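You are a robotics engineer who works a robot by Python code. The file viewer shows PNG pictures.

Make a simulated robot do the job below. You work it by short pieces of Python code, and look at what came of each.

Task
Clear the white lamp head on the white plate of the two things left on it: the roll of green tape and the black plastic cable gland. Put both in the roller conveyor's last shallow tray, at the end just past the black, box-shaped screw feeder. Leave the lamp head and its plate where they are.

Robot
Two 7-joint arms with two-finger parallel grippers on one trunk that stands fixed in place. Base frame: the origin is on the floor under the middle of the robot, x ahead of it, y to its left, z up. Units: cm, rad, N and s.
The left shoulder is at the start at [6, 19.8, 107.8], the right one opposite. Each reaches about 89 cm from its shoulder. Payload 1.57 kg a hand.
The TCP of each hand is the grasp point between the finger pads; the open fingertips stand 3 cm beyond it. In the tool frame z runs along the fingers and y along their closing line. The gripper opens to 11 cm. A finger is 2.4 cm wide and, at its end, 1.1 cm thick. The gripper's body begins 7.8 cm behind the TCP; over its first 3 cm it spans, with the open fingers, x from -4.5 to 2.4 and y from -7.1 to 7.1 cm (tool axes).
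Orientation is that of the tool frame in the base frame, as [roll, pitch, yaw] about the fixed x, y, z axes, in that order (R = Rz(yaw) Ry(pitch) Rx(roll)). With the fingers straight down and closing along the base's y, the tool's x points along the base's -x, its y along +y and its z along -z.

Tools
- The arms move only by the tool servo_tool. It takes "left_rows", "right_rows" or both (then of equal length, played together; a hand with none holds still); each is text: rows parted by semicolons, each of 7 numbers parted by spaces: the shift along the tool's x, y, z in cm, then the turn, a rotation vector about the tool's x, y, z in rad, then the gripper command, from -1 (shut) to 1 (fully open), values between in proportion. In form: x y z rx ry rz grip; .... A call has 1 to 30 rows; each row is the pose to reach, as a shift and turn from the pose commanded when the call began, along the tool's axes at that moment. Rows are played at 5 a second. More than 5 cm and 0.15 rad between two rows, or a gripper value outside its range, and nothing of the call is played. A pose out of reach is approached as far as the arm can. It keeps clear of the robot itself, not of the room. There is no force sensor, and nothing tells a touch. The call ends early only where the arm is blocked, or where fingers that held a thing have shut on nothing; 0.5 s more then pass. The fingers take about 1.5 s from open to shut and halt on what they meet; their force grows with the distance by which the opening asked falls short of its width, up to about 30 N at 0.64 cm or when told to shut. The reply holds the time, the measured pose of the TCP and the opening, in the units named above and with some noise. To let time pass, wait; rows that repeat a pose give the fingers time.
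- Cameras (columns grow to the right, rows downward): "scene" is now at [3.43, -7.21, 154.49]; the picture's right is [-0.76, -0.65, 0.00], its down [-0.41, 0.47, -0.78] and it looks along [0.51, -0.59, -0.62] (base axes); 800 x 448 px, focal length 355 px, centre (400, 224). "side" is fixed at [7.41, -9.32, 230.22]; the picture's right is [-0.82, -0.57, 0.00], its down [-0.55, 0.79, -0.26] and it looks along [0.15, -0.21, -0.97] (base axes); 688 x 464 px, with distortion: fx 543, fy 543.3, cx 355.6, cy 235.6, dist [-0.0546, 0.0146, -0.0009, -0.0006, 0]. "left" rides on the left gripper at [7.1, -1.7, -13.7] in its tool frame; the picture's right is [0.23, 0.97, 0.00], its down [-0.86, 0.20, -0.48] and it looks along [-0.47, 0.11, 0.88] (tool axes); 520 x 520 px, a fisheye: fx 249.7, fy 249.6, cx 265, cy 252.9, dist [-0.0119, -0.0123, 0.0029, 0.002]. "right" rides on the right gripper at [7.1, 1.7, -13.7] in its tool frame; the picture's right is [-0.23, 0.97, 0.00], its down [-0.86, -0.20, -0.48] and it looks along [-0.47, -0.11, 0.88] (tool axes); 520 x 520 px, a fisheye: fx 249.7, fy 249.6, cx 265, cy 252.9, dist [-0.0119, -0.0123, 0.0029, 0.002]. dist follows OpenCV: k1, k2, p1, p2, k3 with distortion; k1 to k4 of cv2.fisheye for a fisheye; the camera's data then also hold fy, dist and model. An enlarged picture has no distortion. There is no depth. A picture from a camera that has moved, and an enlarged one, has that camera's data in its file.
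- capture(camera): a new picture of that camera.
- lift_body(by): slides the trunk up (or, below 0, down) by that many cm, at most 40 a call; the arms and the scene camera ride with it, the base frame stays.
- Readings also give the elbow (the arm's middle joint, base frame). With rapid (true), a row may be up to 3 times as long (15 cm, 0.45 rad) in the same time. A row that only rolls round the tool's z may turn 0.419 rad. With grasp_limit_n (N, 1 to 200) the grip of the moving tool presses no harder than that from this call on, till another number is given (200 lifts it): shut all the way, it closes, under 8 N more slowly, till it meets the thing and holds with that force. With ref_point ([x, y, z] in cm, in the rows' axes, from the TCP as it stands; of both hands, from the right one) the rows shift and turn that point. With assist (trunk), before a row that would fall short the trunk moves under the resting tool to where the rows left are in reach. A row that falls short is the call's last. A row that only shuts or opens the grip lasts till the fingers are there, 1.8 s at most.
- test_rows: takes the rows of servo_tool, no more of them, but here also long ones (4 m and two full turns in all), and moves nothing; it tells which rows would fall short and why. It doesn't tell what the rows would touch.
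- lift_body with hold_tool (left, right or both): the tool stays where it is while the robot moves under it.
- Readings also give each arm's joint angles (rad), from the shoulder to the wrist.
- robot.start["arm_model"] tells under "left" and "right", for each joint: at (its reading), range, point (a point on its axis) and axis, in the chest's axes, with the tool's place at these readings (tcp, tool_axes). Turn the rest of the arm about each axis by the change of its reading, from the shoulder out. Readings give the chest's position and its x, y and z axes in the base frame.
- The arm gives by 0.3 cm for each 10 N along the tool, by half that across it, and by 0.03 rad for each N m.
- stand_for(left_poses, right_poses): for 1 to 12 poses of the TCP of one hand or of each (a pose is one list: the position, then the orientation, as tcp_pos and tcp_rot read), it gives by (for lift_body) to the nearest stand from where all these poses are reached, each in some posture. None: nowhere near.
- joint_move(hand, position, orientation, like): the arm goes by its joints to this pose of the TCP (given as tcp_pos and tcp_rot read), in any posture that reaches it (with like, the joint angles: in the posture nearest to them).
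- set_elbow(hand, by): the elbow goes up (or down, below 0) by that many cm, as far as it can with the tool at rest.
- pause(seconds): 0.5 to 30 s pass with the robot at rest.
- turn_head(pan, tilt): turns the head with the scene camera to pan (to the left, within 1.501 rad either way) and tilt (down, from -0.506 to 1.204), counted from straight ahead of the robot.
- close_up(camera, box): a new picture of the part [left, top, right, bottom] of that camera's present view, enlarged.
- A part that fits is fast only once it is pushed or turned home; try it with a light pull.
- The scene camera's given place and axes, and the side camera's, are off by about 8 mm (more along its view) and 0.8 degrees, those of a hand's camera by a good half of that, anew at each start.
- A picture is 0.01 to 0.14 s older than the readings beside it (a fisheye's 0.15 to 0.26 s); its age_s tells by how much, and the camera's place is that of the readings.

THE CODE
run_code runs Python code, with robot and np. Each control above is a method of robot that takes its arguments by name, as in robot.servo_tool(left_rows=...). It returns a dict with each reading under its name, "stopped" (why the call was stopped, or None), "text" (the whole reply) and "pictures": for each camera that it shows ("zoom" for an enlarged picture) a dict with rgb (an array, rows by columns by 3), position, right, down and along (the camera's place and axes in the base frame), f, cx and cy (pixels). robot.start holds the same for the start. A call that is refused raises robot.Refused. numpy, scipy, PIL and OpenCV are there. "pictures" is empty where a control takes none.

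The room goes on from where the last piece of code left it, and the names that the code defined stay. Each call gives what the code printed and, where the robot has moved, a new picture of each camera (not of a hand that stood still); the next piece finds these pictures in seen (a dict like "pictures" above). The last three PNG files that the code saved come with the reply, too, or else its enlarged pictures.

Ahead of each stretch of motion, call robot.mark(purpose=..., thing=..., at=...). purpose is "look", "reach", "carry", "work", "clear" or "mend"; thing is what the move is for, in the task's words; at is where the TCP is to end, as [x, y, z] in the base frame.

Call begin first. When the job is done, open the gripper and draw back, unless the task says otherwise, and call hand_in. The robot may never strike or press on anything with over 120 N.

Request:
begin()

```text
The code runs in /workdir/runs/start0.
t: 0.0
left_tcp_pos: [54.89, 19.94, 108.45]
left_tcp_rot: [3.14, 0.0, 3.141]
left_opening: 11.0
left_joint angles: [-0.579, 0.475, -0.581, 1.346, -0.098, 1.407, 0.066]
left_elbow: [21.08, 21.41, 134.72]
right_tcp_pos: [43.37, -19.91, 108.5]
right_tcp_rot: [3.141, -0.001, -3.141]
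right_opening: 11.01
right_joint angles: [-0.042, 0.052, 0.192, 1.834, -0.36, 1.353, 0.33]
right_elbow: [10.82, -29.47, 136.6]
trunk travel left (down, up): [-52.6, 6.4]
chest position: [0.2, -0.12, 107.74]
chest axes: [[1.0, 0.0, -0.0016], [0.0, 1.0, 0.0002], [0.0016, -0.0002, 1.0]]
head pan, tilt: [-0.86, 0.672]
at 0 s; pictures: scene, right, left, side
```

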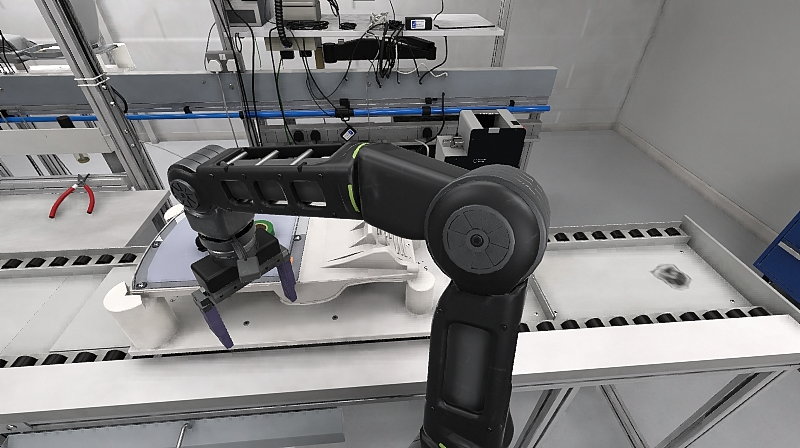

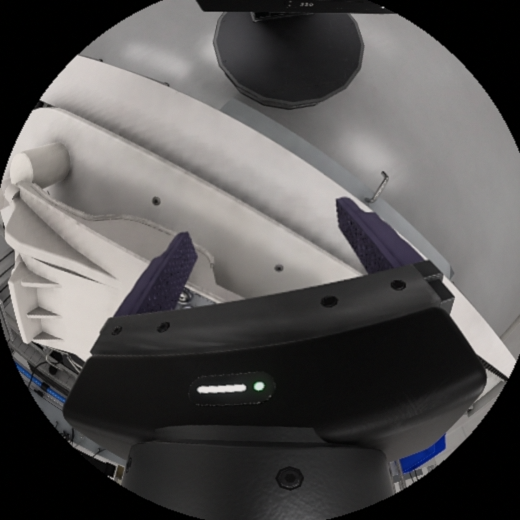

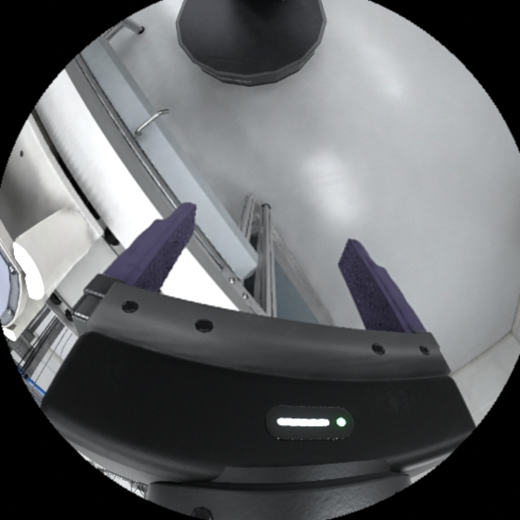

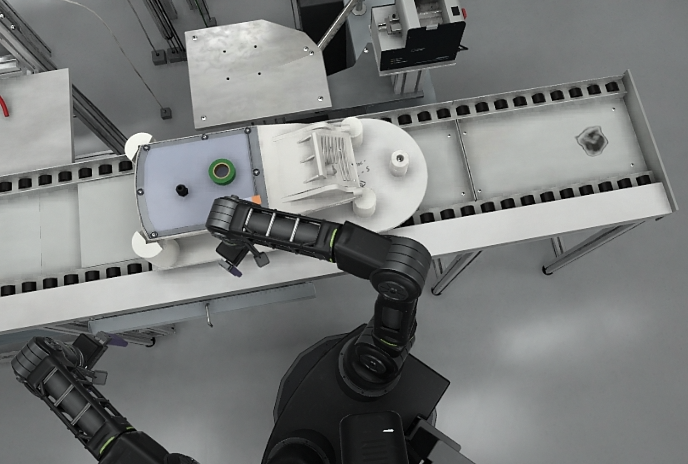

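```python
import pprint
print(robot.start.keys())
for k,v in robot.start['pictures'].items():
    print(k,{a:b for a,b in v.items() if a!='rgb'})
pprint.pprint(robot.start['arm_model'])
z1=robot.close_up(camera='side',box=[150,135,270,225])
z2=robot.close_up(camera='side',box=[440,50,688,240])
z3=robot.close_up(camera='scene',box=[500,180,800,360])
print(z1['text'])
```

```text
dict_keys(['stopped', 'text', 't', 'left_tcp_pos', 'left_tcp_rot', 'left_opening', 'left_joint angles', 'left_elbow', 'right_tcp_pos', 'right_tcp_rot', 'right_opening', 'right_joint angles', 'right_elbow', 'trunk travel left (down, up)', 'chest position', 'chest axes', 'head pan, tilt', 'pictures', 'arm_model'])
scene {'position': array([  3.43,  -7.21, 154.49]), 'right': array([-0.7582, -0.652 ,  0.0011]), 'down': array([-0.4068,  0.4717, -0.7823]), 'along': array([ 0.5096, -0.5936, -0.6229]), 'f': 355.3, 'cx': 400.0, 'cy': 224.0, 'age_s': 0.037}
right {'position': array([ 36.29, -18.22, 122.22]), 'right': array([0.2276, 0.9737, 0.0011]), 'down': array([ 0.8551, -0.2005,  0.4781]), 'along': array([ 0.4657, -0.1078, -0.8783]), 'f': 249.7, 'cx': 265.0, 'cy': 252.9, 'fy': 249.6, 'dist': array([-0.0119, -0.0123,  0.0029,  0.002 ]), 'model': 'fisheye', 'age_s': 0.239}
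left {'position': array([ 47.79,  18.22, 122.22]), 'right': array([-0.2272,  0.9739,  0.0013]), 'down': array([0.8552, 0.1988, 0.4786]), 'along': array([ 0.4658,  0.1099, -0.878 ]), 'f': 249.7, 'cx': 265.0, 'cy': 252.9, 'fy': 249.6, 'dist': array([-0.0119, -0.0123,  0.0029,  0.002 ]), 'model': 'fisheye', 'age_s': 0.243}
side {'position': array([  7.41,  -9.32, 230.22]), 'right': array([-0.8213, -0.5705,  0.    ]), 'down': array([-0.5516,  0.7941, -0.2553]), 'along': array([ 0.1456, -0.2096, -0.9669]), 'f': 543.0, 'cx': 355.6, 'cy': 235.6, 'fy': 543.3, 'dist': array([-0.0546,  0.0146, -0.0009, -0.0006,  0.    ]), 'model': 'radial', 'age_s': 0.073}
{'left': {'at': [-0.57893,
                 0.4749,
                 -0.5805,
                 1.34617,
                 -0.09739,
                 1.40691,
                 0.06562],
          'axis': [[-0.0015, 0.3431, 0.9393],
                   [0.5475, 0.7863, -0.2863],
                   [-0.3813, -0.0701, -0.9218],
                   [0.0494, 0.9942, -0.0961],
                   [-0.9849, 0.0645, 0.1608],
                   [0.0653, 0.9979, -0.0001],
                   [-0.0024, 0.0002, 1.0]],
          'point': [[5.85, 14.36, -15.03],
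                    [5.83, 19.86, 0.03],
                    [9.35, 20.51, 8.55],
                    [20.9, 21.72, 27.07],
                    [32.06, 21.35, 28.89],
                    [54.5, 19.88, 25.22],
                    [54.51, 19.88, 18.22]],
          'range': [[-2.25147, 2.25147],
                    [-1.46608, 2.05949],
                    [-2.56563, 2.56563],
                    [0.03491, 2.56563],
                    [-2.86234, 2.86234],
                    [-1.41372, 1.41372],
                    [-3.00197, 3.00197]],
          'slides': [False, False, False, False, False, False, False],
          'tcp': [54.56, 19.87, 0.92],
          'tool_axes': [[-1.0, -0.0003, -0.0024],
                        [-0.0003, 1.0, -0.0002],
                        [0.0024, -0.0002, -1.0]]},
 'right': {'at': [-0.04276,
                  0.05271,
                  0.19146,
                  1.83452,
                  -0.35919,
                  1.35333,
                  0.32987],
           'axis': [[0.0015, 0.3427, -0.9394],
                    [-0.0432, 0.9386, 0.3424],
                    [0.0511, -0.3402, 0.939],
                    [-0.2323, 0.9104, 0.3424],
                    [0.9244, 0.3162, -0.2135],
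                    [-0.3239, 0.9461, -0.001],
                    [0.0025, -0.0002, -1.0]],
           'point': [[5.85, -14.33, -15.02],
                     [5.83, -19.82, 0.04],
                     [6.3, -22.97, 8.71],
                     [10.91, -29.45, 29.07],
                     [21.91, -27.02, 30.09],
                     [42.97, -19.82, 25.22],
                     [42.99, -19.82, 18.22]],
           'range': [[-2.25147, 2.25147],
                     [-1.46608, 2.05949],
                     [-2.56563, 2.56563],
                     [0.03491, 2.56563],
                     [-2.86234, 2.86234],
                     [-1.41372, 1.41372],
                     [-3.00197, 3.00197]],
           'slides': [False, False, False, False, False, False, False],
           'tcp': [43.03, -19.82, 0.92],
           'tool_axes': [[-1.0, 0.0001, -0.0025],
                         [0.0001, 1.0, -0.0002],
                         [0.0025, -0.0002, -1.0]]}}
5.06 times; it has an f, cx and cy of its own
at 0 s; pictures: 002_zoom.png, 003_zoom.png, 004_zoom.png
```

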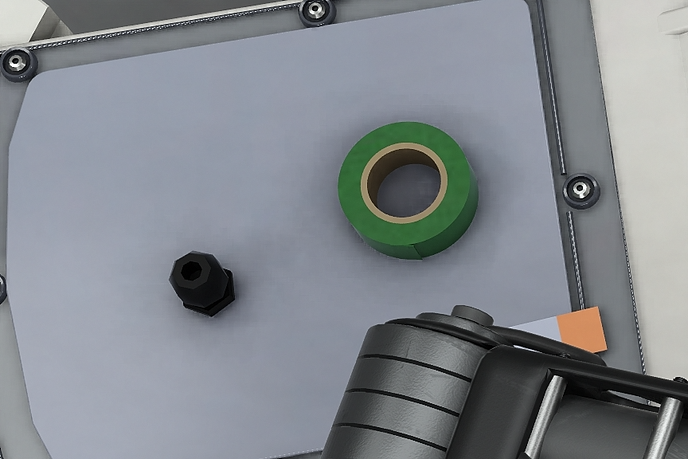

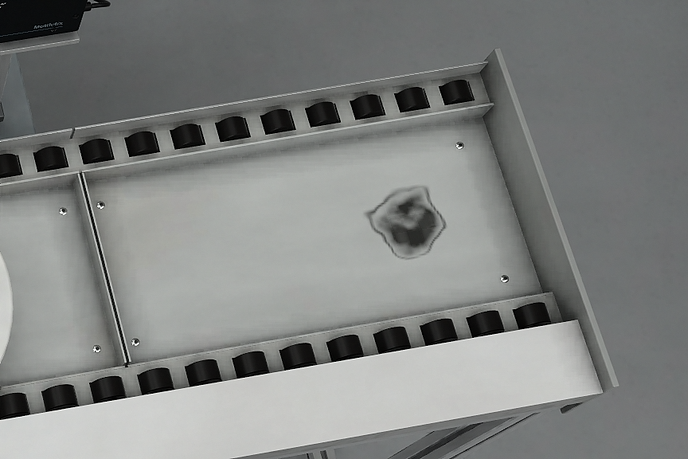

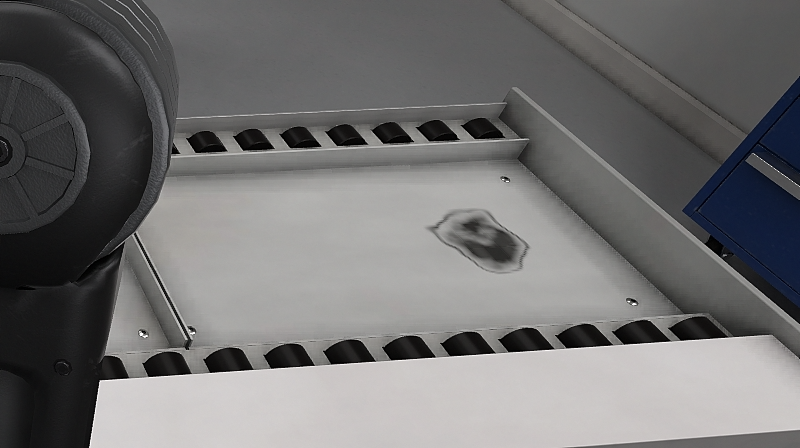

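```python
import cv2
from PIL import Image
from scipy.spatial.transform import Rotation as Rot
def ray(p,u,v):
    f=p['f'];fy=p.get('fy',f)
    K=np.array([[f,0,p['cx']],[0,fy,p['cy']],[0,0,1.]])
    pt=np.array([[[u,v]]],float)
    m=p.get('model')
    if m=='fisheye': x,y=cv2.fisheye.undistortPoints(pt,K,np.array(p['dist']))[0,0]
    elif p.get('dist') is not None: x,y=cv2.undistortPoints(pt,K,np.array(p['dist']))[0,0]
    else: x,y=(u-p['cx'])/f,(v-p['cy'])/fy
    d=x*np.array(p['right'])+y*np.array(p['down'])+np.array(p['along'])
    return np.array(p['position'],float),d/np.linalg.norm(d)
def proj(p,P):
    P=np.atleast_2d(np.array(P,float))-p['position']
    c=np.stack([P@p['right'],P@p['down'],P@p['along']],1)
    f=p['f'];fy=p.get('fy',f)
    K=np.array([[f,0,p['cx']],[0,fy,p['cy']],[0,0,1.]])
    if p.get('model')=='fisheye': return cv2.fisheye.projectPoints(c[None],np.zeros(3),np.zeros(3),K,np.array(p['dist']))[0][0]
    d=p.get('dist'); d=np.zeros(5) if d is None else np.array(d)
    return cv2.projectPoints(c,np.zeros(3),np.zeros(3),K,d)[0][:,0]
def tri(*rs):
    A=np.zeros((3,3));b=np.zeros(3)
    for o,d in rs:
        M=np.eye(3)-np.outer(d,d);A+=M;b+=M@o
    P=np.linalg.solve(A,b)
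    return P,[round(float(np.linalg.norm(np.cross(P-o,d))),2) for o,d in rs]
def atz(r,z):
    o,d=r;return o+d*(z-o[2])/d[2]
np.set_printoptions(precision=2,suppress=True)
Z1,Z2,Z3=[z['pictures']['zoom'] for z in (z1,z2,z3)]
for a,b in [((459.5,146),(505.5,180)),((504.5,279),(632,301.5)),((135.5,342),(192,330)),((96.5,349),(144,334)),((496,49),(515,87)),((579,320),(773,335))]:
    print(tri(ray(Z2,*a),ray(Z3,*b)))
z4=robot.close_up(camera='scene',box=[100,180,340,320]);Z4=z4['pictures']['zoom']
z5=robot.close_up(camera='side',box=[110,115,290,275]);Z5=z5['pictures']['zoom']
z6=robot.close_up(camera='scene',box=[220,195,320,251]);Z6=z6['pictures']['zoom']
```

```text
(array([ -10.64, -117.48,   84.22]), [1.34, 1.34])
(array([ -23.52, -104.76,   84.3 ]), [1.38, 1.38])
(array([  8.81, -70.75,  86.55]), [0.95, 0.95])
(array([ 12.07, -67.26,  86.71]), [0.9, 0.9])
(array([  -7.32, -126.8 ,   90.83]), [1.3, 1.3])
(array([ -32.18, -102.58,   88.4 ]), [1.43, 1.43])
at 0 s; pictures: 005_zoom.png, 006_zoom.png, 007_zoom.png
```

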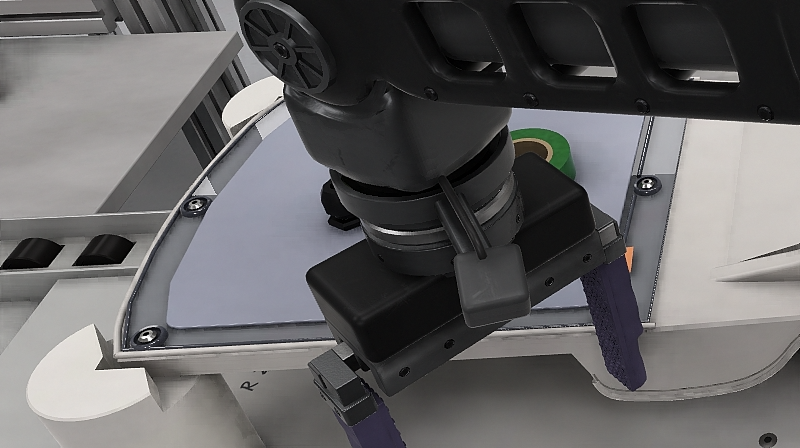

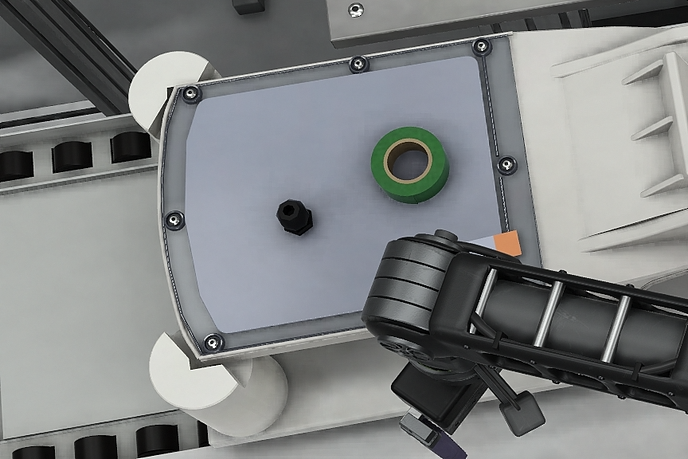

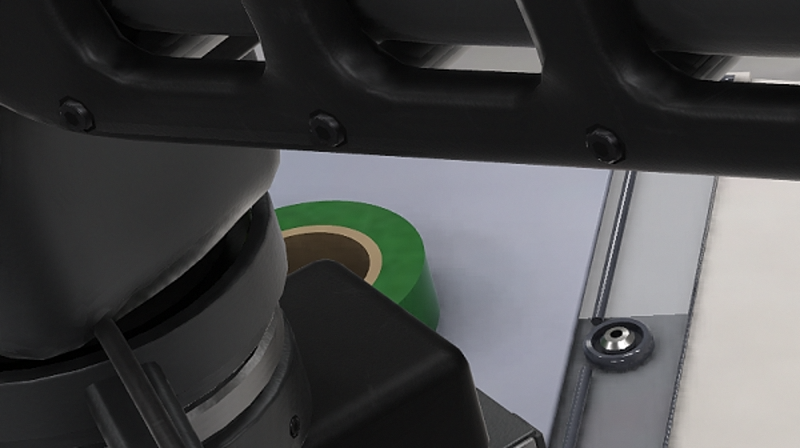

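```python
for n,a,b in [('scr right mid',(507,165),(647,183)),('scr left mid',(174,220),(195.5,204.5)),('scr near left',(213,343),(148,333.5))]:
    print(n,tri(ray(Z5,*a),ray(Z4,*b)))
for z in (98,100,102,104):
    print(z,'tape',atz(ray(Z1,404,183),z+2),'gland top',atz(ray(Z1,191,271),z+4),'gland base',atz(ray(Z1,208,292),z))
z7=robot.close_up(camera='right',box=[0,100,260,360]);Z7=z7['pictures']['zoom']
z8=robot.close_up(camera='left',box=[0,180,160,340]);Z8=z8['pictures']['zoom']
z9=robot.close_up(camera='scene',box=[170,240,370,360]);Z9=z9['pictures']['zoom']
print({a:b for a,b in Z7.items() if a!='rgb'})
```

```text
scr right mid (array([ 54.68, -35.15, 107.62]), [0.11, 0.11])
scr left mid (array([ 74.88, -15.51, 107.16]), [0.18, 0.18])
scr near left (array([ 64.96,  -9.29, 107.64]), [0.33, 0.33])
98 tape [ 65.18 -32.05 100.  ] gland top [ 70.05 -22.04 102.  ] gland base [ 70.57 -22.05  98.  ]
100 tape [ 64.29 -31.7  102.  ] gland top [ 69.07 -21.84 104.  ] gland base [ 69.61 -21.86 100.  ]
102 tape [ 63.4  -31.35 104.  ] gland top [ 68.09 -21.64 106.  ] gland base [ 68.66 -21.67 102.  ]
104 tape [ 62.52 -31.   106.  ] gland top [ 67.12 -21.44 108.  ] gland base [ 67.7  -21.48 104.  ]
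{'position': array([ 36.29, -18.22, 122.22]), 'right': array([0.23, 0.97, 0.  ]), 'down': array([ 0.86, -0.2 ,  0.48]), 'along': array([ 0.47, -0.11, -0.88]), 'f': 121.2, 'cx': 259.8, 'cy': 259.8, 'age_s': 0.239}
at 0 s; pictures: 008_zoom.png, 009_zoom.png, 010_zoom.png
```

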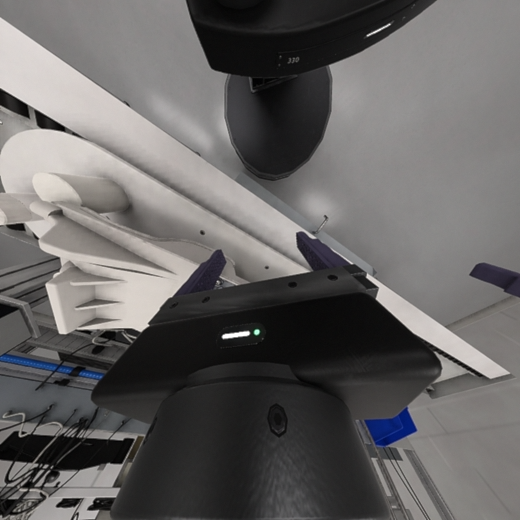

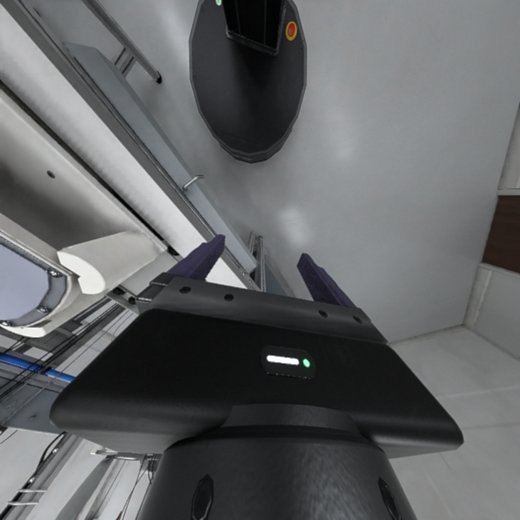

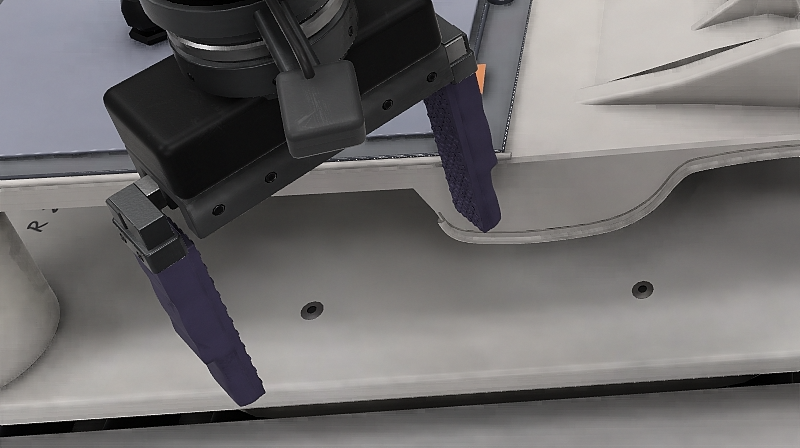

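```python
S0=robot.start['pictures']
def crop(p,box,s,name):
    im=Image.fromarray(p['rgb']).crop(box);im=im.resize((im.width*s,im.height*s),Image.BICUBIC);im.save(name)
a=robot.close_up(camera='right',box=[140,180,300,340]);Z10=a['pictures']['zoom'];print({a:b for a,b in Z10.items() if a!='rgb'})
a=robot.close_up(camera='left',box=[2,240,82,320]);Z11=a['pictures']['zoom'];print({a:b for a,b in Z11.items() if a!='rgb'})
a=robot.close_up(camera='side',box=[250,0,480,240]);Z12=a['pictures']['zoom']
print(proj(Z9,[[43.37,-19.91+6,105.5],[43.37,-19.91-6,105.5]]))
print(proj(Z5,[[43.37,-19.91+6,105.5],[43.37,-19.91-6,105.5]]))
```

```text
{'position': array([ 36.29, -18.22, 122.22]), 'right': array([0.23, 0.97, 0.  ]), 'down': array([ 0.86, -0.2 ,  0.48]), 'along': array([ 0.47, -0.11, -0.88]), 'f': 707.3, 'cx': 412.1, 'cy': 234.9, 'age_s': 0.239}
{'position': array([ 47.79,  18.22, 122.22]), 'right': array([-0.23,  0.97,  0.  ]), 'down': array([0.86, 0.2 , 0.48]), 'along': array([ 0.47,  0.11, -0.88]), 'f': 493.7, 'cx': 971.2, 'cy': 158.4, 'age_s': 0.243}
[[257.2  397.85]
 [496.89 224.09]]
[[462.5  446.85]
 [550.31 331.5 ]]
at 0 s; pictures: 011_zoom.png, 012_zoom.png, 013_zoom.png
```

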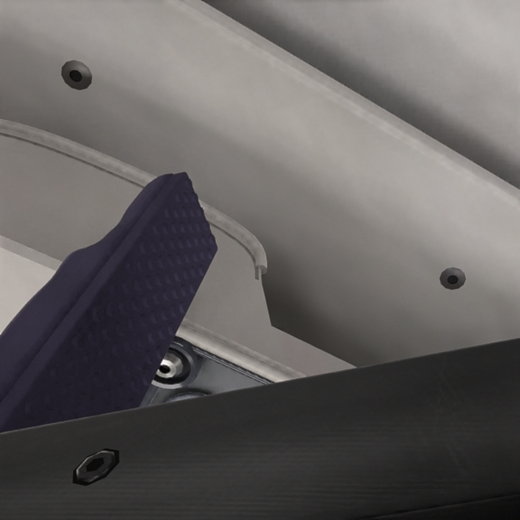

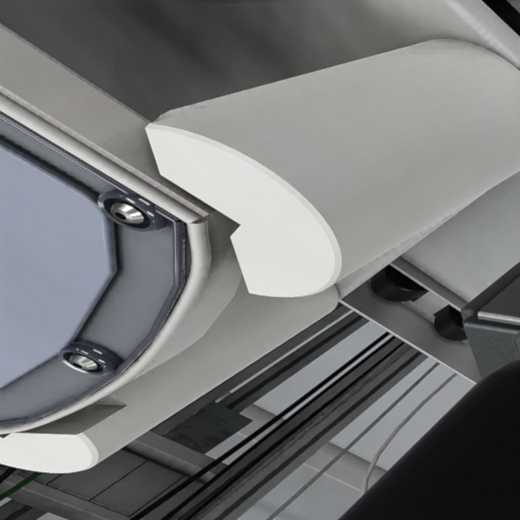

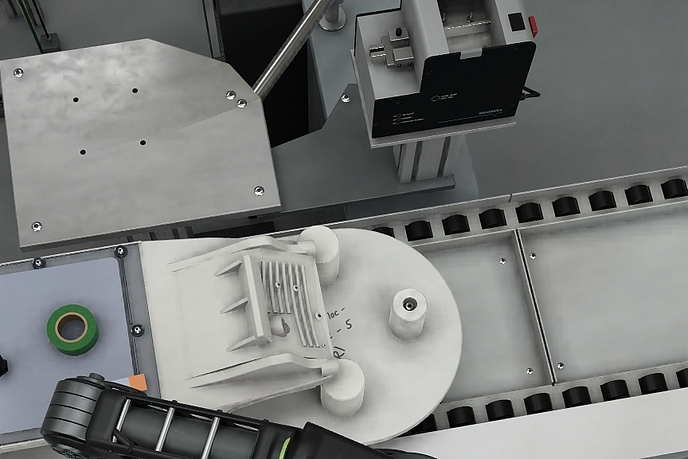

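```python
from scipy.optimize import least_squares
CAMS=['scene','side','right','left']
def corr(p,c):
    # c: 6 numbers in camera axes (shift cm, rotvec)
    R=np.stack([p['right'],p['down'],p['along']],1)
    q=dict(p);q['position']=np.array(p['position'])+R@c[:3]
    R2=R@Rot.from_rotvec(c[3:]).as_matrix()
    q['right'],q['down'],q['along']=R2.T
    return q
OBS={
'scrRM':[('side',Z1,581,189),('scene',Z6,616,334)],
'scrLM':[('side',Z5,173.5,219.5),('scene',Z4,195.5,204),('left',Z11,78,363)],
'scrNL':[('side',Z5,212.5,343),('scene',Z4,147.5,333),('left',Z11,121,215)],
'pA':[('scene',Z4,146,368),('left',Z11,145,127)],
'pB':[('scene',Z4,101,368),('left',Z11,231,236),('side',Z5,196,367)],
'pC':[('scene',Z4,95,324),('left',Z11,248,292),('side',Z5,165,333)],
'pl1':[('scene',Z9,311.5,310),('right',Z10,452.5,279),('left',S0['left'],21.5,153.5)],
'pl2':[('scene',Z9,642,289.5),('right',Z10,76,75)],
't1':[('side',Z2,459.5,146),('scene',Z3,505.5,180)],
't2':[('side',Z2,504.5,279),('scene',Z3,632,301.5)],
't3':[('side',Z2,135.5,342),('scene',Z3,192,330)],
't4':[('side',Z2,96.5,349),('scene',Z3,144,334)],
'e1':[('side',Z2,496,49),('scene',Z3,515,87)],
'e2':[('side',Z2,579,320),('scene',Z3,773,335)],
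'tipR':[('scene',Z9,489,229),('right',Z10,186,172)],
}
def solve(OBS,extra=None):
    names=list(OBS)
    P0=[tri(*[ray(p,u,v) for c,p,u,v in OBS[n]])[0] for n in names]
    def res(x):
        C={c:x[6*i:6*i+6] for i,c in enumerate(CAMS)}
        P=dict(zip(names,x[24:].reshape(-1,3)))
        r=[]
        for c in CAMS:
            k=1 if c in('scene','side') else .6
            r+=list(C[c][:3]/(np.array([.5,.5,.8])*k))+list(C[c][3:]/(.009*k))
        for n in names:
            for c,p,u,v in OBS[n]:
                o,d=ray(corr(p,C[c]),u,v)
                w=P[n]-o;w/=np.linalg.norm(w)
                s={'scene':.001,'side':.0006}.get(c,.002)*(5 if n.startswith('tip') else 1)
                r+=list(np.cross(w,d)/s)
        for n in('t2','t3','t4'): r.append((P[n][2]-P['t1'][2])/.2)
        for p,cam,uv,X in [(Z9,'scene',(254,400),[43.37,-14.1,105.5]),(Z9,'scene',(492,226),[43.37,-25.7,105.5])]:
            o,d=ray(corr(p,C[cam]),*uv);r+=list(np.cross(np.array(X)-o,d)/.25)
        if extra: r+=extra(C,P)
        return np.array(r)
    s=least_squares(res,np.r_[np.zeros(24),np.ravel(P0)])
    C={c:s.x[6*i:6*i+6] for i,c in enumerate(CAMS)}
    P=dict(zip(names,s.x[24:].reshape(-1,3)))
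    sd=np.sqrt(np.diag(np.linalg.inv(s.jac.T@s.jac)))[24:].reshape(-1,3)
    print('cost',s.cost)
    for c in CAMS: print(c,C[c][:3],np.degrees(C[c][3:]))
    for n,e in zip(names,sd): print(n,P[n],e)
    return C,P
C,P=solve(OBS)
Z1c=corr(Z1,C['side'])
zs=P['scrRM'][2]-.5
print('tape top',atz(ray(Z1c,404,183),zs+1.9),np.linalg.norm(atz(ray(Z1c,338,187),zs+1.9)-atz(ray(Z1c,471,180),zs+1.9)))
print('gland base',atz(ray(Z1c,209,293),zs))
for h in (3,4,5): print('gland top',atz(ray(Z1c,191,271),zs+h))
a=robot.close_up(camera='side',box=[166,177,198,205]);Z13=a['pictures']['zoom']
a=robot.close_up(camera='scene',box=[180,225,230,255]);Z14=a['pictures']['zoom']
a=robot.close_up(camera='scene',box=[280,190,460,330]);Z15=a['pictures']['zoom']
```

```text
cost 104.65943600625425
scene [ 0.34  0.53 -1.7 ] [0.64 0.44 0.14]
side [ 0.02 -0.21  0.61] [ 0.2  -0.03 -0.04]
right [ 0.25  0.49 -0.24] [-0.28  0.17 -0.02]
left [-0.54  0.35 -0.08] [ 0.51  0.09 -0.4 ]
scrRM [ 55.12 -35.84 107.4 ] [0.41 0.28 0.45]
scrLM [ 74.86 -15.88 107.64] [0.46 0.24 0.4 ]
scrNL [ 65.18  -9.57 107.74] [0.39 0.2  0.38]
pA [ 62.04  -8.48 107.23] [0.37 0.2  0.38]
pB [ 65.65  -7.06 107.02] [0.39 0.2  0.38]
pC [ 69.31  -7.98 106.97] [0.42 0.21 0.39]
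pl1 [ 53.84 -20.04  95.63] [0.34 0.19 0.44]
pl2 [ 41.31 -32.35  95.72] [0.32 0.29 0.56]
t1 [ -11.05 -116.34   86.37] [0.6  1.24 0.96]
t2 [ -23.74 -103.72   86.32] [0.6  1.14 0.99]
t3 [  8.41 -71.55  86.44] [0.41 0.74 0.94]
t4 [ 11.73 -68.16  86.4 ] [0.4  0.7  0.94]
e1 [  -7.8  -125.44   93.04] [0.62 1.41 1.06]
e2 [ -32.29 -101.48   90.32] [0.65 1.17 1.03]
tipR [ 42.47 -25.29 106.11] [0.56 0.48 1.05]
tape top [ 61.59 -31.03 108.8 ] 6.252043571007686
gland base [ 66.54 -21.73 106.9 ]
gland top [ 66.48 -21.79 109.9 ]
gland top [ 65.98 -21.69 110.9 ]
gland top [ 65.49 -21.59 111.9 ]
at 0 s; pictures: 014_zoom.png, 015_zoom.png, 016_zoom.png
```

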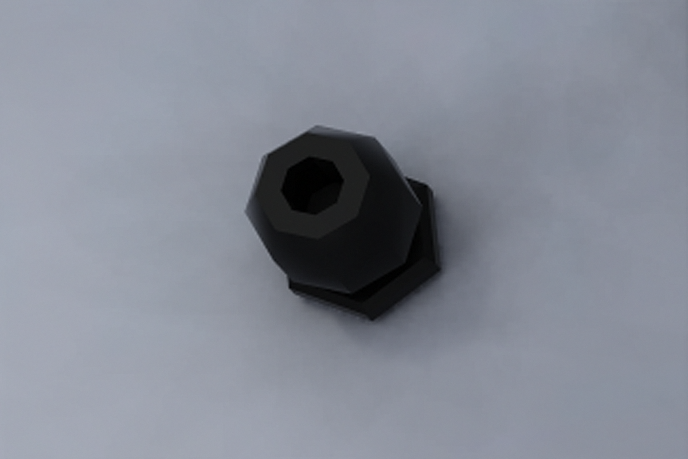

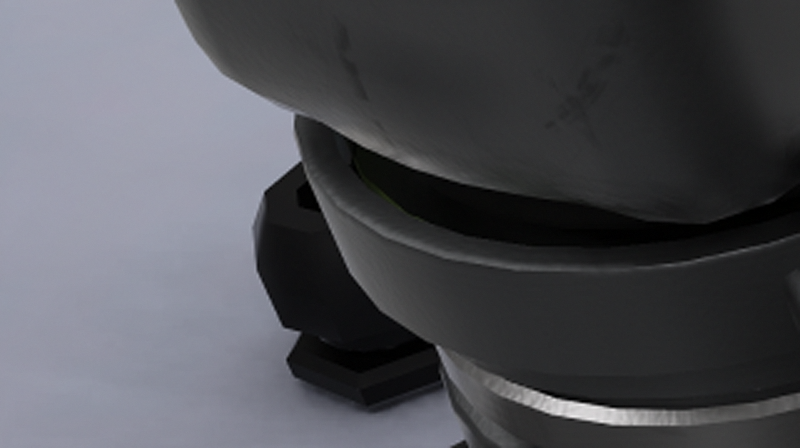

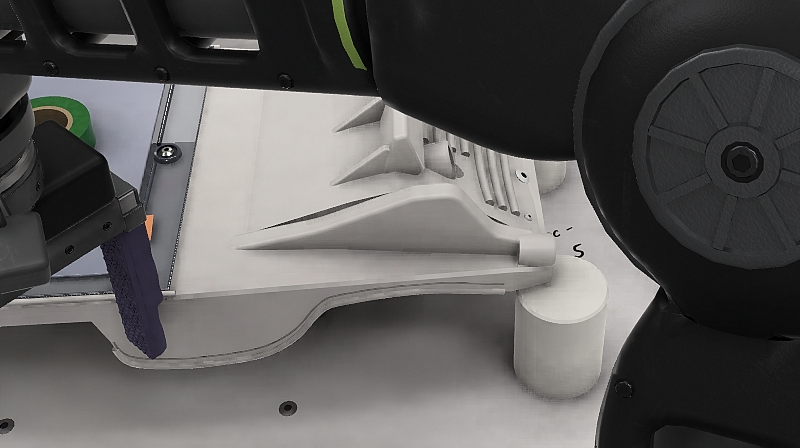

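```python
AM=robot.start['arm_model']['right']
def fk(q,chest=np.array([0.2,-0.12,107.74])):
    R=np.eye(3);t=np.zeros(3);pts=[]
    for i in range(7):
        a=np.array(AM['axis'][i]);a/=np.linalg.norm(a);p=np.array(AM['point'][i])
        pts.append(R@p+t+chest)
        Ri=Rot.from_rotvec(a*(q[i]-AM['at'][i])).as_matrix()
        t=t+R@(p-Ri@p);R=R@Ri
    return R@np.array(AM['tcp'])+t+chest,R@np.array(AM['tool_axes']).T,np.array(pts)
def Rtool(yaw,tilt):
    return Rot.from_euler('z',yaw,degrees=True).as_matrix()@Rot.from_euler('y',-tilt,degrees=True).as_matrix()@np.diag([-1.,1,-1])
def rpy(R): return Rot.from_matrix(R).as_euler('xyz')
rg=np.array(AM['range'])
def ik(p,R,q0,chest=np.array([0.2,-0.12,107.74])):
    def f(q):
        a,b,_=fk(q,chest);return np.r_[a-p,30*Rot.from_matrix(b@R.T).as_rotvec(),.05*(q-q0)]
    s=least_squares(f,np.clip(q0,rg[:,0]+.021,rg[:,1]-.021),bounds=(rg[:,0]+.02,rg[:,1]-.02))
    return s.x,np.linalg.norm(s.fun[:6])
q0=np.array(robot.start['right_joint angles'])
for name,p,yaw in [('gland',[65.8,-21.7,110.5],0),('tape',[60.7,-31,110.2],-12),('tray1',[8,-87,89.5],-90),('tray2',[-3,-90,89.5],-97)]:
    for dz in (0,6):
      for tilt in (10,20,25,30,35,40):
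        q,e=ik(np.array(p),Rtool(yaw,tilt),q0,np.array([0.2,-0.12,107.74+dz]))
        print(name,dz,tilt,q,round(e,2))
```

```text
gland 0 10 [-0.39  0.72 -0.54  0.91 -0.    1.39 -0.03] 0.57
gland 0 20 [-0.04  0.52  0.15  1.18 -0.49  1.18  0.23] 0.0
gland 0 25 [-0.03  0.44  0.15  1.31 -0.52  1.04  0.26] 0.0
gland 0 30 [-0.03  0.38  0.14  1.43 -0.56  0.9   0.31] 0.0
gland 0 35 [-0.03  0.32  0.13  1.54 -0.61  0.77  0.36] 0.0
gland 0 40 [-0.04  0.28  0.11  1.65 -0.68  0.63  0.44] 0.0
gland 6 10 [-0.02  0.68  0.13  1.05 -0.47  1.3   0.19] 0.0
gland 6 20 [-0.01  0.53  0.13  1.33 -0.51  1.02  0.26] 0.0
gland 6 25 [-0.01  0.47  0.12  1.45 -0.55  0.88  0.31] 0.0
gland 6 30 [-0.01  0.41  0.11  1.56 -0.6   0.74  0.36] 0.0
gland 6 35 [-0.02  0.36  0.08  1.66 -0.67  0.61  0.44] 0.0
gland 6 40 [-0.05  0.33  0.03  1.75 -0.78  0.48  0.55] 0.0
tape 0 10 [ 0.07  0.46  0.09  1.15 -0.43  1.37  0.24] 0.0
tape 0 20 [ 0.07  0.31  0.09  1.4  -0.48  1.11  0.31] 0.0
tape 0 25 [ 0.07  0.25  0.08  1.52 -0.52  0.98  0.35] 0.0
tape 0 30 [ 0.06  0.19  0.07  1.62 -0.57  0.85  0.4 ] 0.0
tape 0 35 [ 0.06  0.14  0.06  1.72 -0.65  0.73  0.47] 0.0
tape 0 40 [ 0.05  0.1   0.05  1.81 -0.75  0.61  0.57] 0.0
tape 6 10 [ 0.1   0.47  0.08  1.31 -0.44  1.2   0.27] 0.0
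tape 6 20 [ 0.1   0.34  0.06  1.54 -0.51  0.94  0.34] 0.0
tape 6 25 [ 0.09  0.28  0.05  1.64 -0.56  0.82  0.4 ] 0.0
tape 6 30 [ 0.08  0.23  0.03  1.74 -0.63  0.69  0.47] 0.0
tape 6 35 [ 0.06  0.19  0.01  1.83 -0.74  0.57  0.57] 0.0
tape 6 40 [ 0.04  0.16 -0.01  1.92 -0.9   0.46  0.73] 0.0
tray1 0 10 [ 1.53  0.78 -0.02  0.67 -0.01  1.17  0.03] 0.0
tray1 0 20 [ 1.45  0.59 -0.15  1.07  0.09  0.79 -0.01] 0.0
tray1 0 25 [ 1.43  0.53 -0.17  1.21  0.1   0.62 -0.02] 0.0
tray1 0 30 [ 1.42  0.48 -0.15  1.33  0.08  0.46 -0.01] 0.0
tray1 0 35 [ 1.45  0.44 -0.11  1.44  0.03  0.31  0.02] 0.0
tray1 0 40 [ 0.83  0.61 -1.    1.53 -1.8  -0.38  2.19] 0.0
tray1 6 10 [ 1.54  0.86 -0.    0.7  -0.02  1.05  0.04] 0.0
tray1 6 20 [ 1.48  0.68 -0.09  1.09  0.05  0.68  0.01] 0.0
tray1 6 25 [ 1.48  0.63 -0.09  1.22  0.04  0.51  0.01] 0.0
tray1 6 30 [ 1.5   0.58 -0.06  1.33 -0.01  0.35  0.05] 0.0
tray1 6 35 [ 1.52  0.56 -0.02  1.43 -0.12  0.2   0.15] 0.0
tray1 6 40 [ 1.06  0.63 -0.67  1.51 -1.64 -0.23  1.94] 0.0
tray2 0 10 [ 1.68  1.03 -0.22  0.22  0.26  1.34 -0.03] 1.52
tray2 0 20 [ 1.7   0.76 -0.02  0.75  0.08  0.94 -0.04] 0.0
tray2 0 25 [ 1.67  0.67 -0.07  0.95  0.14  0.74 -0.07] 0.0
tray2 0 30 [ 1.67  0.6  -0.08  1.1   0.16  0.57 -0.1 ] 0.0
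tray2 0 35 [ 1.69  0.55 -0.03  1.23  0.14  0.4  -0.1 ] 0.0
tray2 0 40 [ 1.12  0.7  -0.95  1.33 -1.81 -0.5   2.28] 0.0
tray2 6 10 [ 1.72  1.11  0.1   0.22 -0.05  1.25 -0.  ] 1.34
tray2 6 20 [ 1.71  0.85  0.01  0.77  0.05  0.83 -0.03] 0.0
tray2 6 25 [ 1.7   0.76 -0.01  0.96  0.09  0.64 -0.05] 0.0
tray2 6 30 [ 1.71  0.7   0.01  1.1   0.08  0.47 -0.06] 0.0
tray2 6 35 [ 1.19  0.85 -0.93  1.22 -1.82 -0.56  2.37] 0.0
tray2 6 40 [ 1.23  0.77 -0.78  1.32 -1.7  -0.39  2.14] 0.0
at 0 s; pictures: none, as the robot has not moved
```

```python
from scipy.spatial.transform import Slerp
from scipy.interpolate import BSpline
cmd={'p':np.array(robot.start['right_tcp_pos'],float),'R':Rot.from_euler('xyz',robot.start['right_tcp_rot']).as_matrix(),'g':1.0}
def gcmd(w): return w/5.5-1
def plan(ctrl,R1=None,g1=None,step=4.0,rwin=(0,1),gwin=(0,1),nmin=3,ramp=.3):
    # smooth B-spline from the commanded pose through the control polygon
    pts=np.vstack([cmd['p']]+[np.array(c,float) for c in ctrl]);n=len(pts);k=min(2,n-1)
    kn=np.r_[np.zeros(k),np.linspace(0,1,n-k+1),np.ones(k)]
    c=BSpline(kn,pts,k)(np.linspace(0,1,800));s=np.r_[0,np.cumsum(np.linalg.norm(np.diff(c,axis=0),axis=1))]
    R1=cmd['R'] if R1 is None else R1;g1=cmd['g'] if g1 is None else g1
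    sl=Slerp([0,1],Rot.from_matrix([cmd['R'],R1]))
    tt=np.linspace(0,1,1001);v=np.minimum(1,np.minimum(tt,1-tt)/ramp+.15);u=np.cumsum(v);u=(u-u[0])/(u[-1]-u[0])
    for N in range(nmin,60):
        f=np.interp(np.arange(N+1)/N,tt,u)
        ps=np.stack([np.interp(f*s[-1],s,c[:,i]) for i in range(3)],1)
        fr=np.clip((f-rwin[0])/(rwin[1]-rwin[0]),0,1);Rs=sl(fr)
        gs=cmd['g']+(g1-cmd['g'])*np.clip((f-gwin[0])/(gwin[1]-gwin[0]),0,1)
        if np.linalg.norm(np.diff(ps,axis=0),axis=1).max()<=step and (Rs[:-1].inv()*Rs[1:]).magnitude().max()<=.135: break
    return [(ps[i],Rs[i].as_matrix(),gs[i]) for i in range(1,N+1)]
def rows(pl):
    out=[]
    for p,R,g in pl:
        d=cmd['R'].T@(p-cmd['p']);r=Rot.from_matrix(cmd['R'].T@R).as_rotvec()
        out.append('%.3f %.3f %.3f %.5f %.5f %.5f %.3f'%(*d,*r,g))
    return '; '.join(out)
def go(pl,**kw):
    global last
    last=robot.servo_tool(right_rows=rows(pl),**kw)
    cmd['p'],cmd['R'],cmd['g']=pl[-1]
    Rm=Rot.from_euler('xyz',last['right_tcp_rot']).as_matrix()
    print('stopped',last['stopped'],'t',last['t'],'pos',last['right_tcp_pos'],'err',np.array(last['right_tcp_pos'])-cmd['p'],'rot err deg',np.degrees(Rot.from_matrix(Rm@cmd['R'].T).as_rotvec()),'open',last['right_opening'])
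    print(' q',last['right_joint angles'],'elbow',last['right_elbow'],'chest',last['chest position'])
    return last
Rg=Rtool(13,22)
gl=np.array([66.5,-21.75,106.9])
grasp=gl+[0,0,1.9]-2.0*Rg[:,2]
pre=grasp-6.5*Rg[:,2]
print(grasp,pre,atz(ray(corr(Z10,C['right']),165,367),107.5))
pl=plan([[44,-19.9,117],pre],Rg,gcmd(6),step=3.5,rwin=(.12,1))
print(len(pl));print(robot.test_rows(right_rows=rows(pl+[(grasp,Rg,gcmd(6))]))['text'])
for p,R,g in pl: print(p,p+3*R[:,2]-R[:,1]*((g+1)*2.75+1.1))
```

```text
[ 65.77 -21.92 110.65] [ 63.4  -22.47 116.68] [ 47.27 -27.36 107.5 ]
9
every row is in reach
[ 43.54 -19.92 109.62] [ 43.55 -26.4  106.62]
[ 44.53 -20.03 111.78] [ 44.61 -26.25 108.77]
[ 46.99 -20.33 113.96] [ 47.46 -26.17 110.92]
[ 50.06 -20.72 115.29] [ 50.9  -26.16 112.26]
[ 53.32 -21.14 116.06] [ 54.5  -26.18 113.06]
[ 56.64 -21.58 116.48] [ 58.13 -26.19 113.53]
[ 59.93 -22.01 116.66] [ 61.69 -26.2  113.79]
[ 62.28 -22.32 116.69] [ 64.22 -26.21 113.88]
[ 63.4  -22.47 116.68] [ 65.41 -26.21 113.9 ]
at 0 s; pictures: scene, side
```

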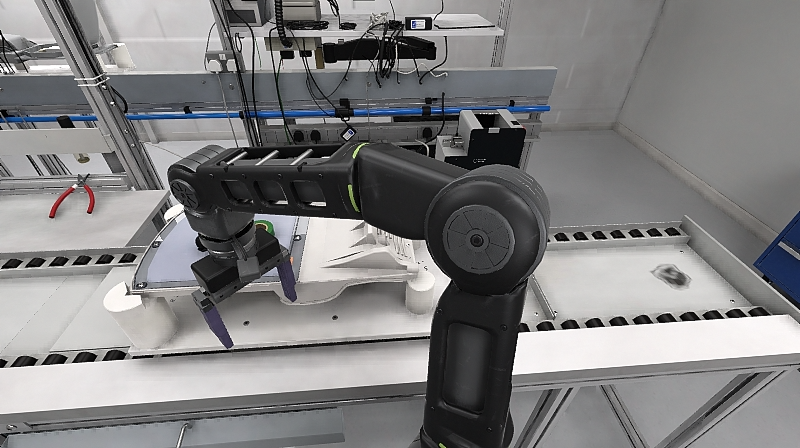

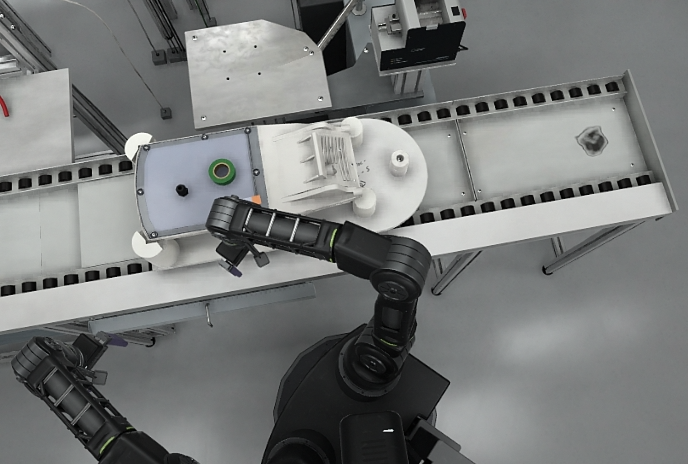

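```python
robot.mark(purpose='reach',thing='black plastic cable gland',at=[float(x) for x in grasp])
pl=plan([[43.2,-19.9,117.8],pre],Rg,gcmd(6),step=3.5,rwin=(.15,1))
r=go(pl)
```

```text
stopped None t 4.7 pos [63.28, -22.37, 116.74] err [-0.12  0.1   0.06] rot err deg [-0.13 -0.03 -0.02] open 5.99
 q [-0.761, 0.564, -1.044, 1.159, 0.293, 1.25, -0.431] elbow [21.25, -18.86, 134.68] chest [0.24, -0.1, 107.71]
at 5 s; pictures: scene, right, side
```

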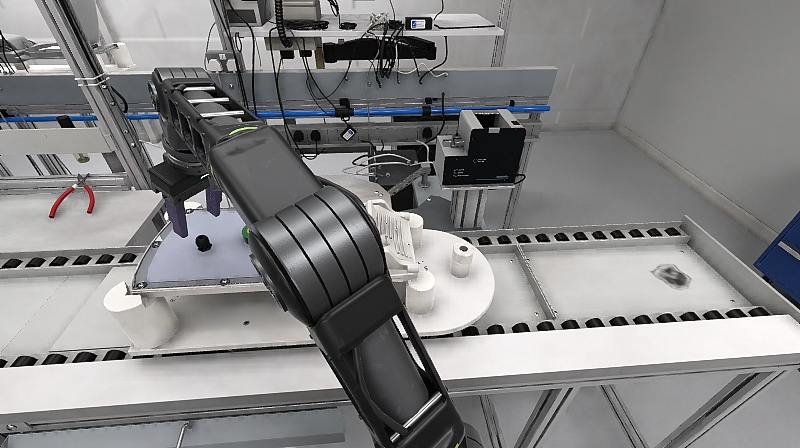

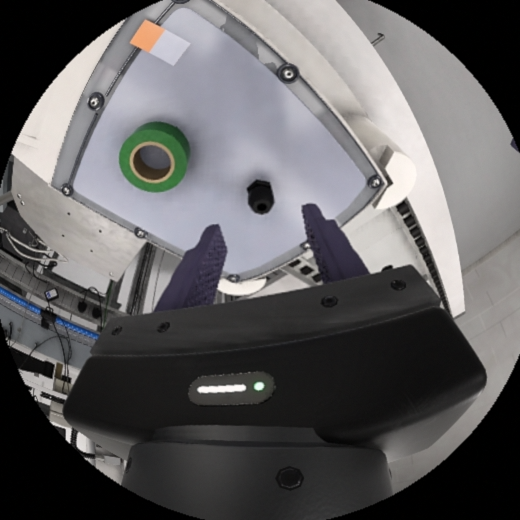

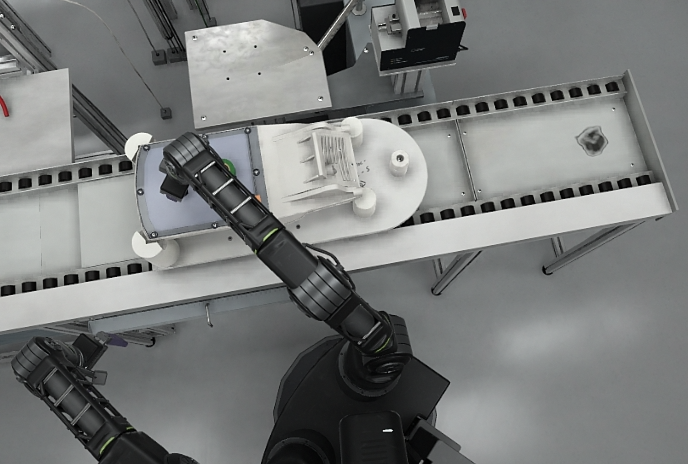

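```python
S1=dict(seen);r1=r
def zoom(cam,box): return robot.close_up(camera=cam,box=box)['pictures']['zoom']
A1=zoom('right',[200,140,330,270])
A2=zoom('scene',[155,198,255,254])
A3=zoom('right',[80,85,200,205])
```

```text
at 5 s; pictures: 021_zoom.png, 022_zoom.png, 023_zoom.png
```

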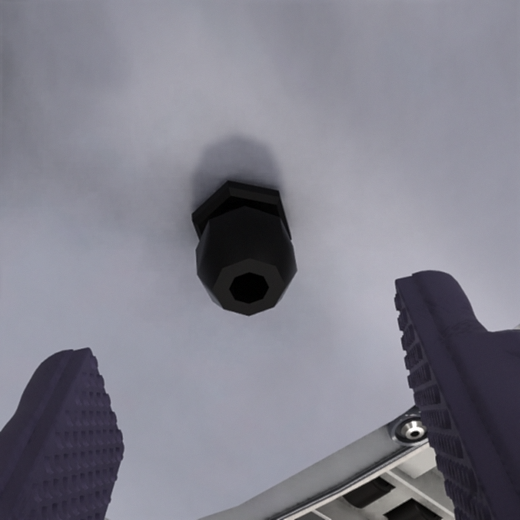

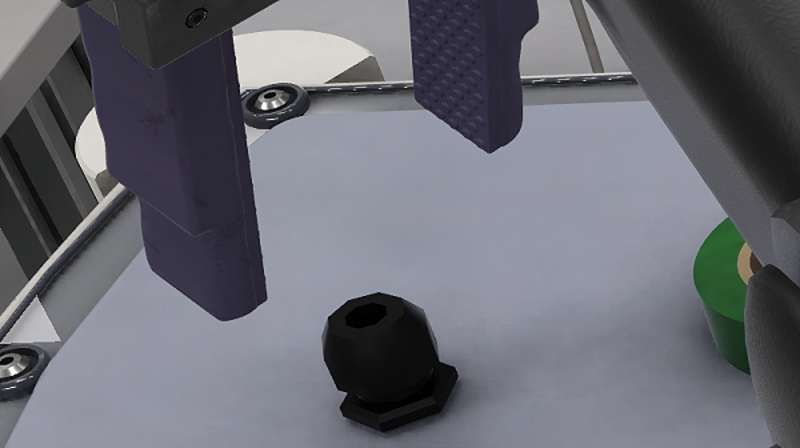

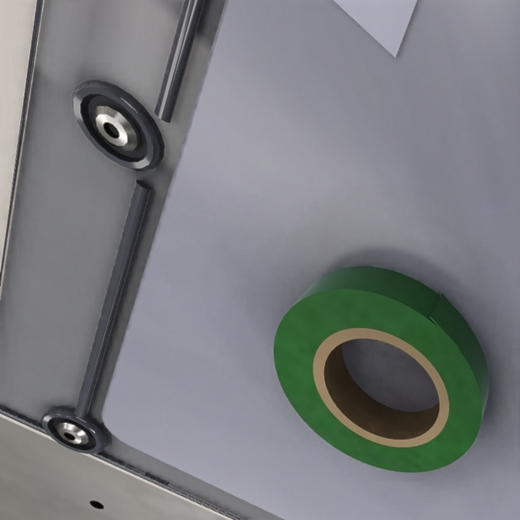

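```python
OBS['gtop']=[('side',Z13,312.5,185),('right',A1,249,288),('scene',A2,366,315)]
OBS['hex132']=[('side',Z13,374,320),('right',A1,279,190),('scene',A2,385,433)]
OBS['hex191']=[('side',Z13,441,270),('right',A1,228,180),('scene',A2,440,413)]
OBS['flapB']=[('side',Z1,418,259),('right',A3,441,293)]
OBS['flapT']=[('side',Z1,413,245),('right',A3,430,316)]
OBS['scrRM'].append(('right',A3,111.5,129.5))
OBS['scrLM'].append(('right',A1,415.5,433.5))
OBS['scrNL'].append(('right',S1['right'],375.5,183))
OBS['scrFR']=[('side',Z5,481.5,46),('right',A3,71,436)]
OBS['scrFL']=[('side',Z5,190.5,94),('scene',A2,269,96),('right',S1['right'],234.5,278)]
OBS['tabc']=[('right',A3,396,57),('right',A3,396,57)];del OBS['tabc']
OBS.pop('tipR',None)
C,P=solve(OBS)
for n in OBS:
    print(n,[(c,round(float(1000*np.linalg.norm(np.cross((P[n]-ray(corr(p,C[c]),u,v)[0])/np.linalg.norm(P[n]-ray(corr(p,C[c]),u,v)[0]),ray(corr(p,C[c]),u,v)[1]))),1)) for c,p,u,v in OBS[n]])
Rm=Rot.from_euler('xyz',r1['right_tcp_rot']).as_matrix();pm=np.array(r1['right_tcp_pos'])
for a,b in [((88,348),(490,153)),((123,437),(416,100)),((397,279),(267,299))]:
    X,e=tri(ray(corr(A1,C['right']),*a),ray(corr(A2,C['scene']),*b));print(Rm.T@(X-pm),e)
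for X in ([1.1,-3,3],[-1.1,-3,3],[1.1,3,3]):
    print(proj(A1,pm+Rm@X),proj(corr(A1,C['right']),pm+Rm@X),proj(corr(A2,C['scene']),pm+Rm@X))
```

```text
cost 113.07598185678549
scene [ 0.17  0.39 -1.49] [0.5  0.49 0.01]
side [ 0.11 -0.21  1.05] [ 0.16 -0.1  -0.03]
right [0.24 0.57 0.01] [-0.21  0.19 -0.01]
left [-0.62  0.23  0.1 ] [ 0.45  0.04 -0.44]
scrRM [ 55.02 -35.74 107.43] [0.26 0.2  0.28]
scrLM [ 74.8  -15.85 107.59] [0.32 0.17 0.27]
scrNL [ 65.18  -9.62 107.54] [0.26 0.16 0.26]
pA [ 62.04  -8.5  107.1 ] [0.26 0.17 0.27]
pB [ 65.6   -7.06 106.9 ] [0.27 0.17 0.27]
pC [ 69.25  -7.98 106.85] [0.29 0.17 0.27]
pl1 [ 53.9  -20.06  95.51] [0.27 0.18 0.36]
pl2 [ 41.47 -32.42  95.47] [0.24 0.24 0.37]
t1 [ -10.81 -115.53   86.88] [0.43 1.   0.71]
t2 [ -23.41 -102.99   86.87] [0.46 0.92 0.74]
t3 [  8.48 -71.08  86.92] [0.31 0.59 0.7 ]
t4 [ 11.78 -67.72  86.88] [0.3  0.56 0.69]
e1 [  -7.57 -124.54   93.5 ] [0.43 1.14 0.81]
e2 [ -31.85 -100.66   90.98] [0.5  0.95 0.8 ]
gtop [ 66.34 -21.76 109.91] [0.3  0.16 0.28]
hex132 [ 65.37 -20.8  107.25] [0.3  0.16 0.29]
hex191 [ 65.08 -22.09 107.19] [0.3  0.16 0.3 ]
flapB [ 58.37 -28.26 109.08] [0.38 0.25 0.8 ]
flapT [ 58.82 -28.62 109.51] [0.38 0.25 0.74]
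scrFR [ 63.49 -43.14 107.47] [0.32 0.26 0.33]
scrFL [ 81.23 -25.35 107.35] [0.39 0.19 0.31]
scrRM [('side', 0.2), ('scene', 0.5), ('right', 0.8)]
scrLM [('side', 0.3), ('scene', 2.1), ('left', 1.7), ('right', 2.9)]
scrNL [('side', 0.9), ('scene', 0.5), ('left', 2.4), ('right', 2.1)]
pA [('scene', 8.0), ('left', 14.0)]
pB [('scene', 3.6), ('left', 11.3), ('side', 2.1)]
pC [('scene', 1.7), ('left', 1.8), ('side', 0.7)]
pl1 [('scene', 0.6), ('right', 0.8), ('left', 0.4)]
pl2 [('scene', 0.1), ('right', 0.1)]
t1 [('side', 0.1), ('scene', 0.2)]
t2 [('side', 0.3), ('scene', 0.5)]
t3 [('side', 0.3), ('scene', 0.5)]
t4 [('side', 0.3), ('scene', 0.4)]
e1 [('side', 0.2), ('scene', 0.4)]
e2 [('side', 0.4), ('scene', 0.7)]
gtop [('side', 0.1), ('right', 0.4), ('scene', 0.2)]
hex132 [('side', 0.2), ('right', 0.9), ('scene', 0.6)]
hex191 [('side', 0.1), ('right', 0.2), ('scene', 0.1)]
flapB [('side', 0.7), ('right', 1.2)]
flapT [('side', 0.5), ('right', 0.9)]
scrFR [('side', 0.2), ('right', 0.5)]
scrFL [('side', 0.2), ('scene', 1.4), ('right', 2.6)]
[ 0.57 -3.13  3.05] [0.04, 0.04]
[-1.39 -2.9   2.63] [0.1, 0.1]
[0.68 3.13 2.87] [0.0, 0.0]
[[102.32 356.62]] [[ 87.   324.35]] [[504.37 166.78]]
[[134.44 451.46]] [[119.89 420.93]] [[434.03 115.68]]
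[[401.63 291.05]] [[386.28 257.79]] [[286.78 309.68]]
at 5 s; pictures: none, as the robot has not moved
```

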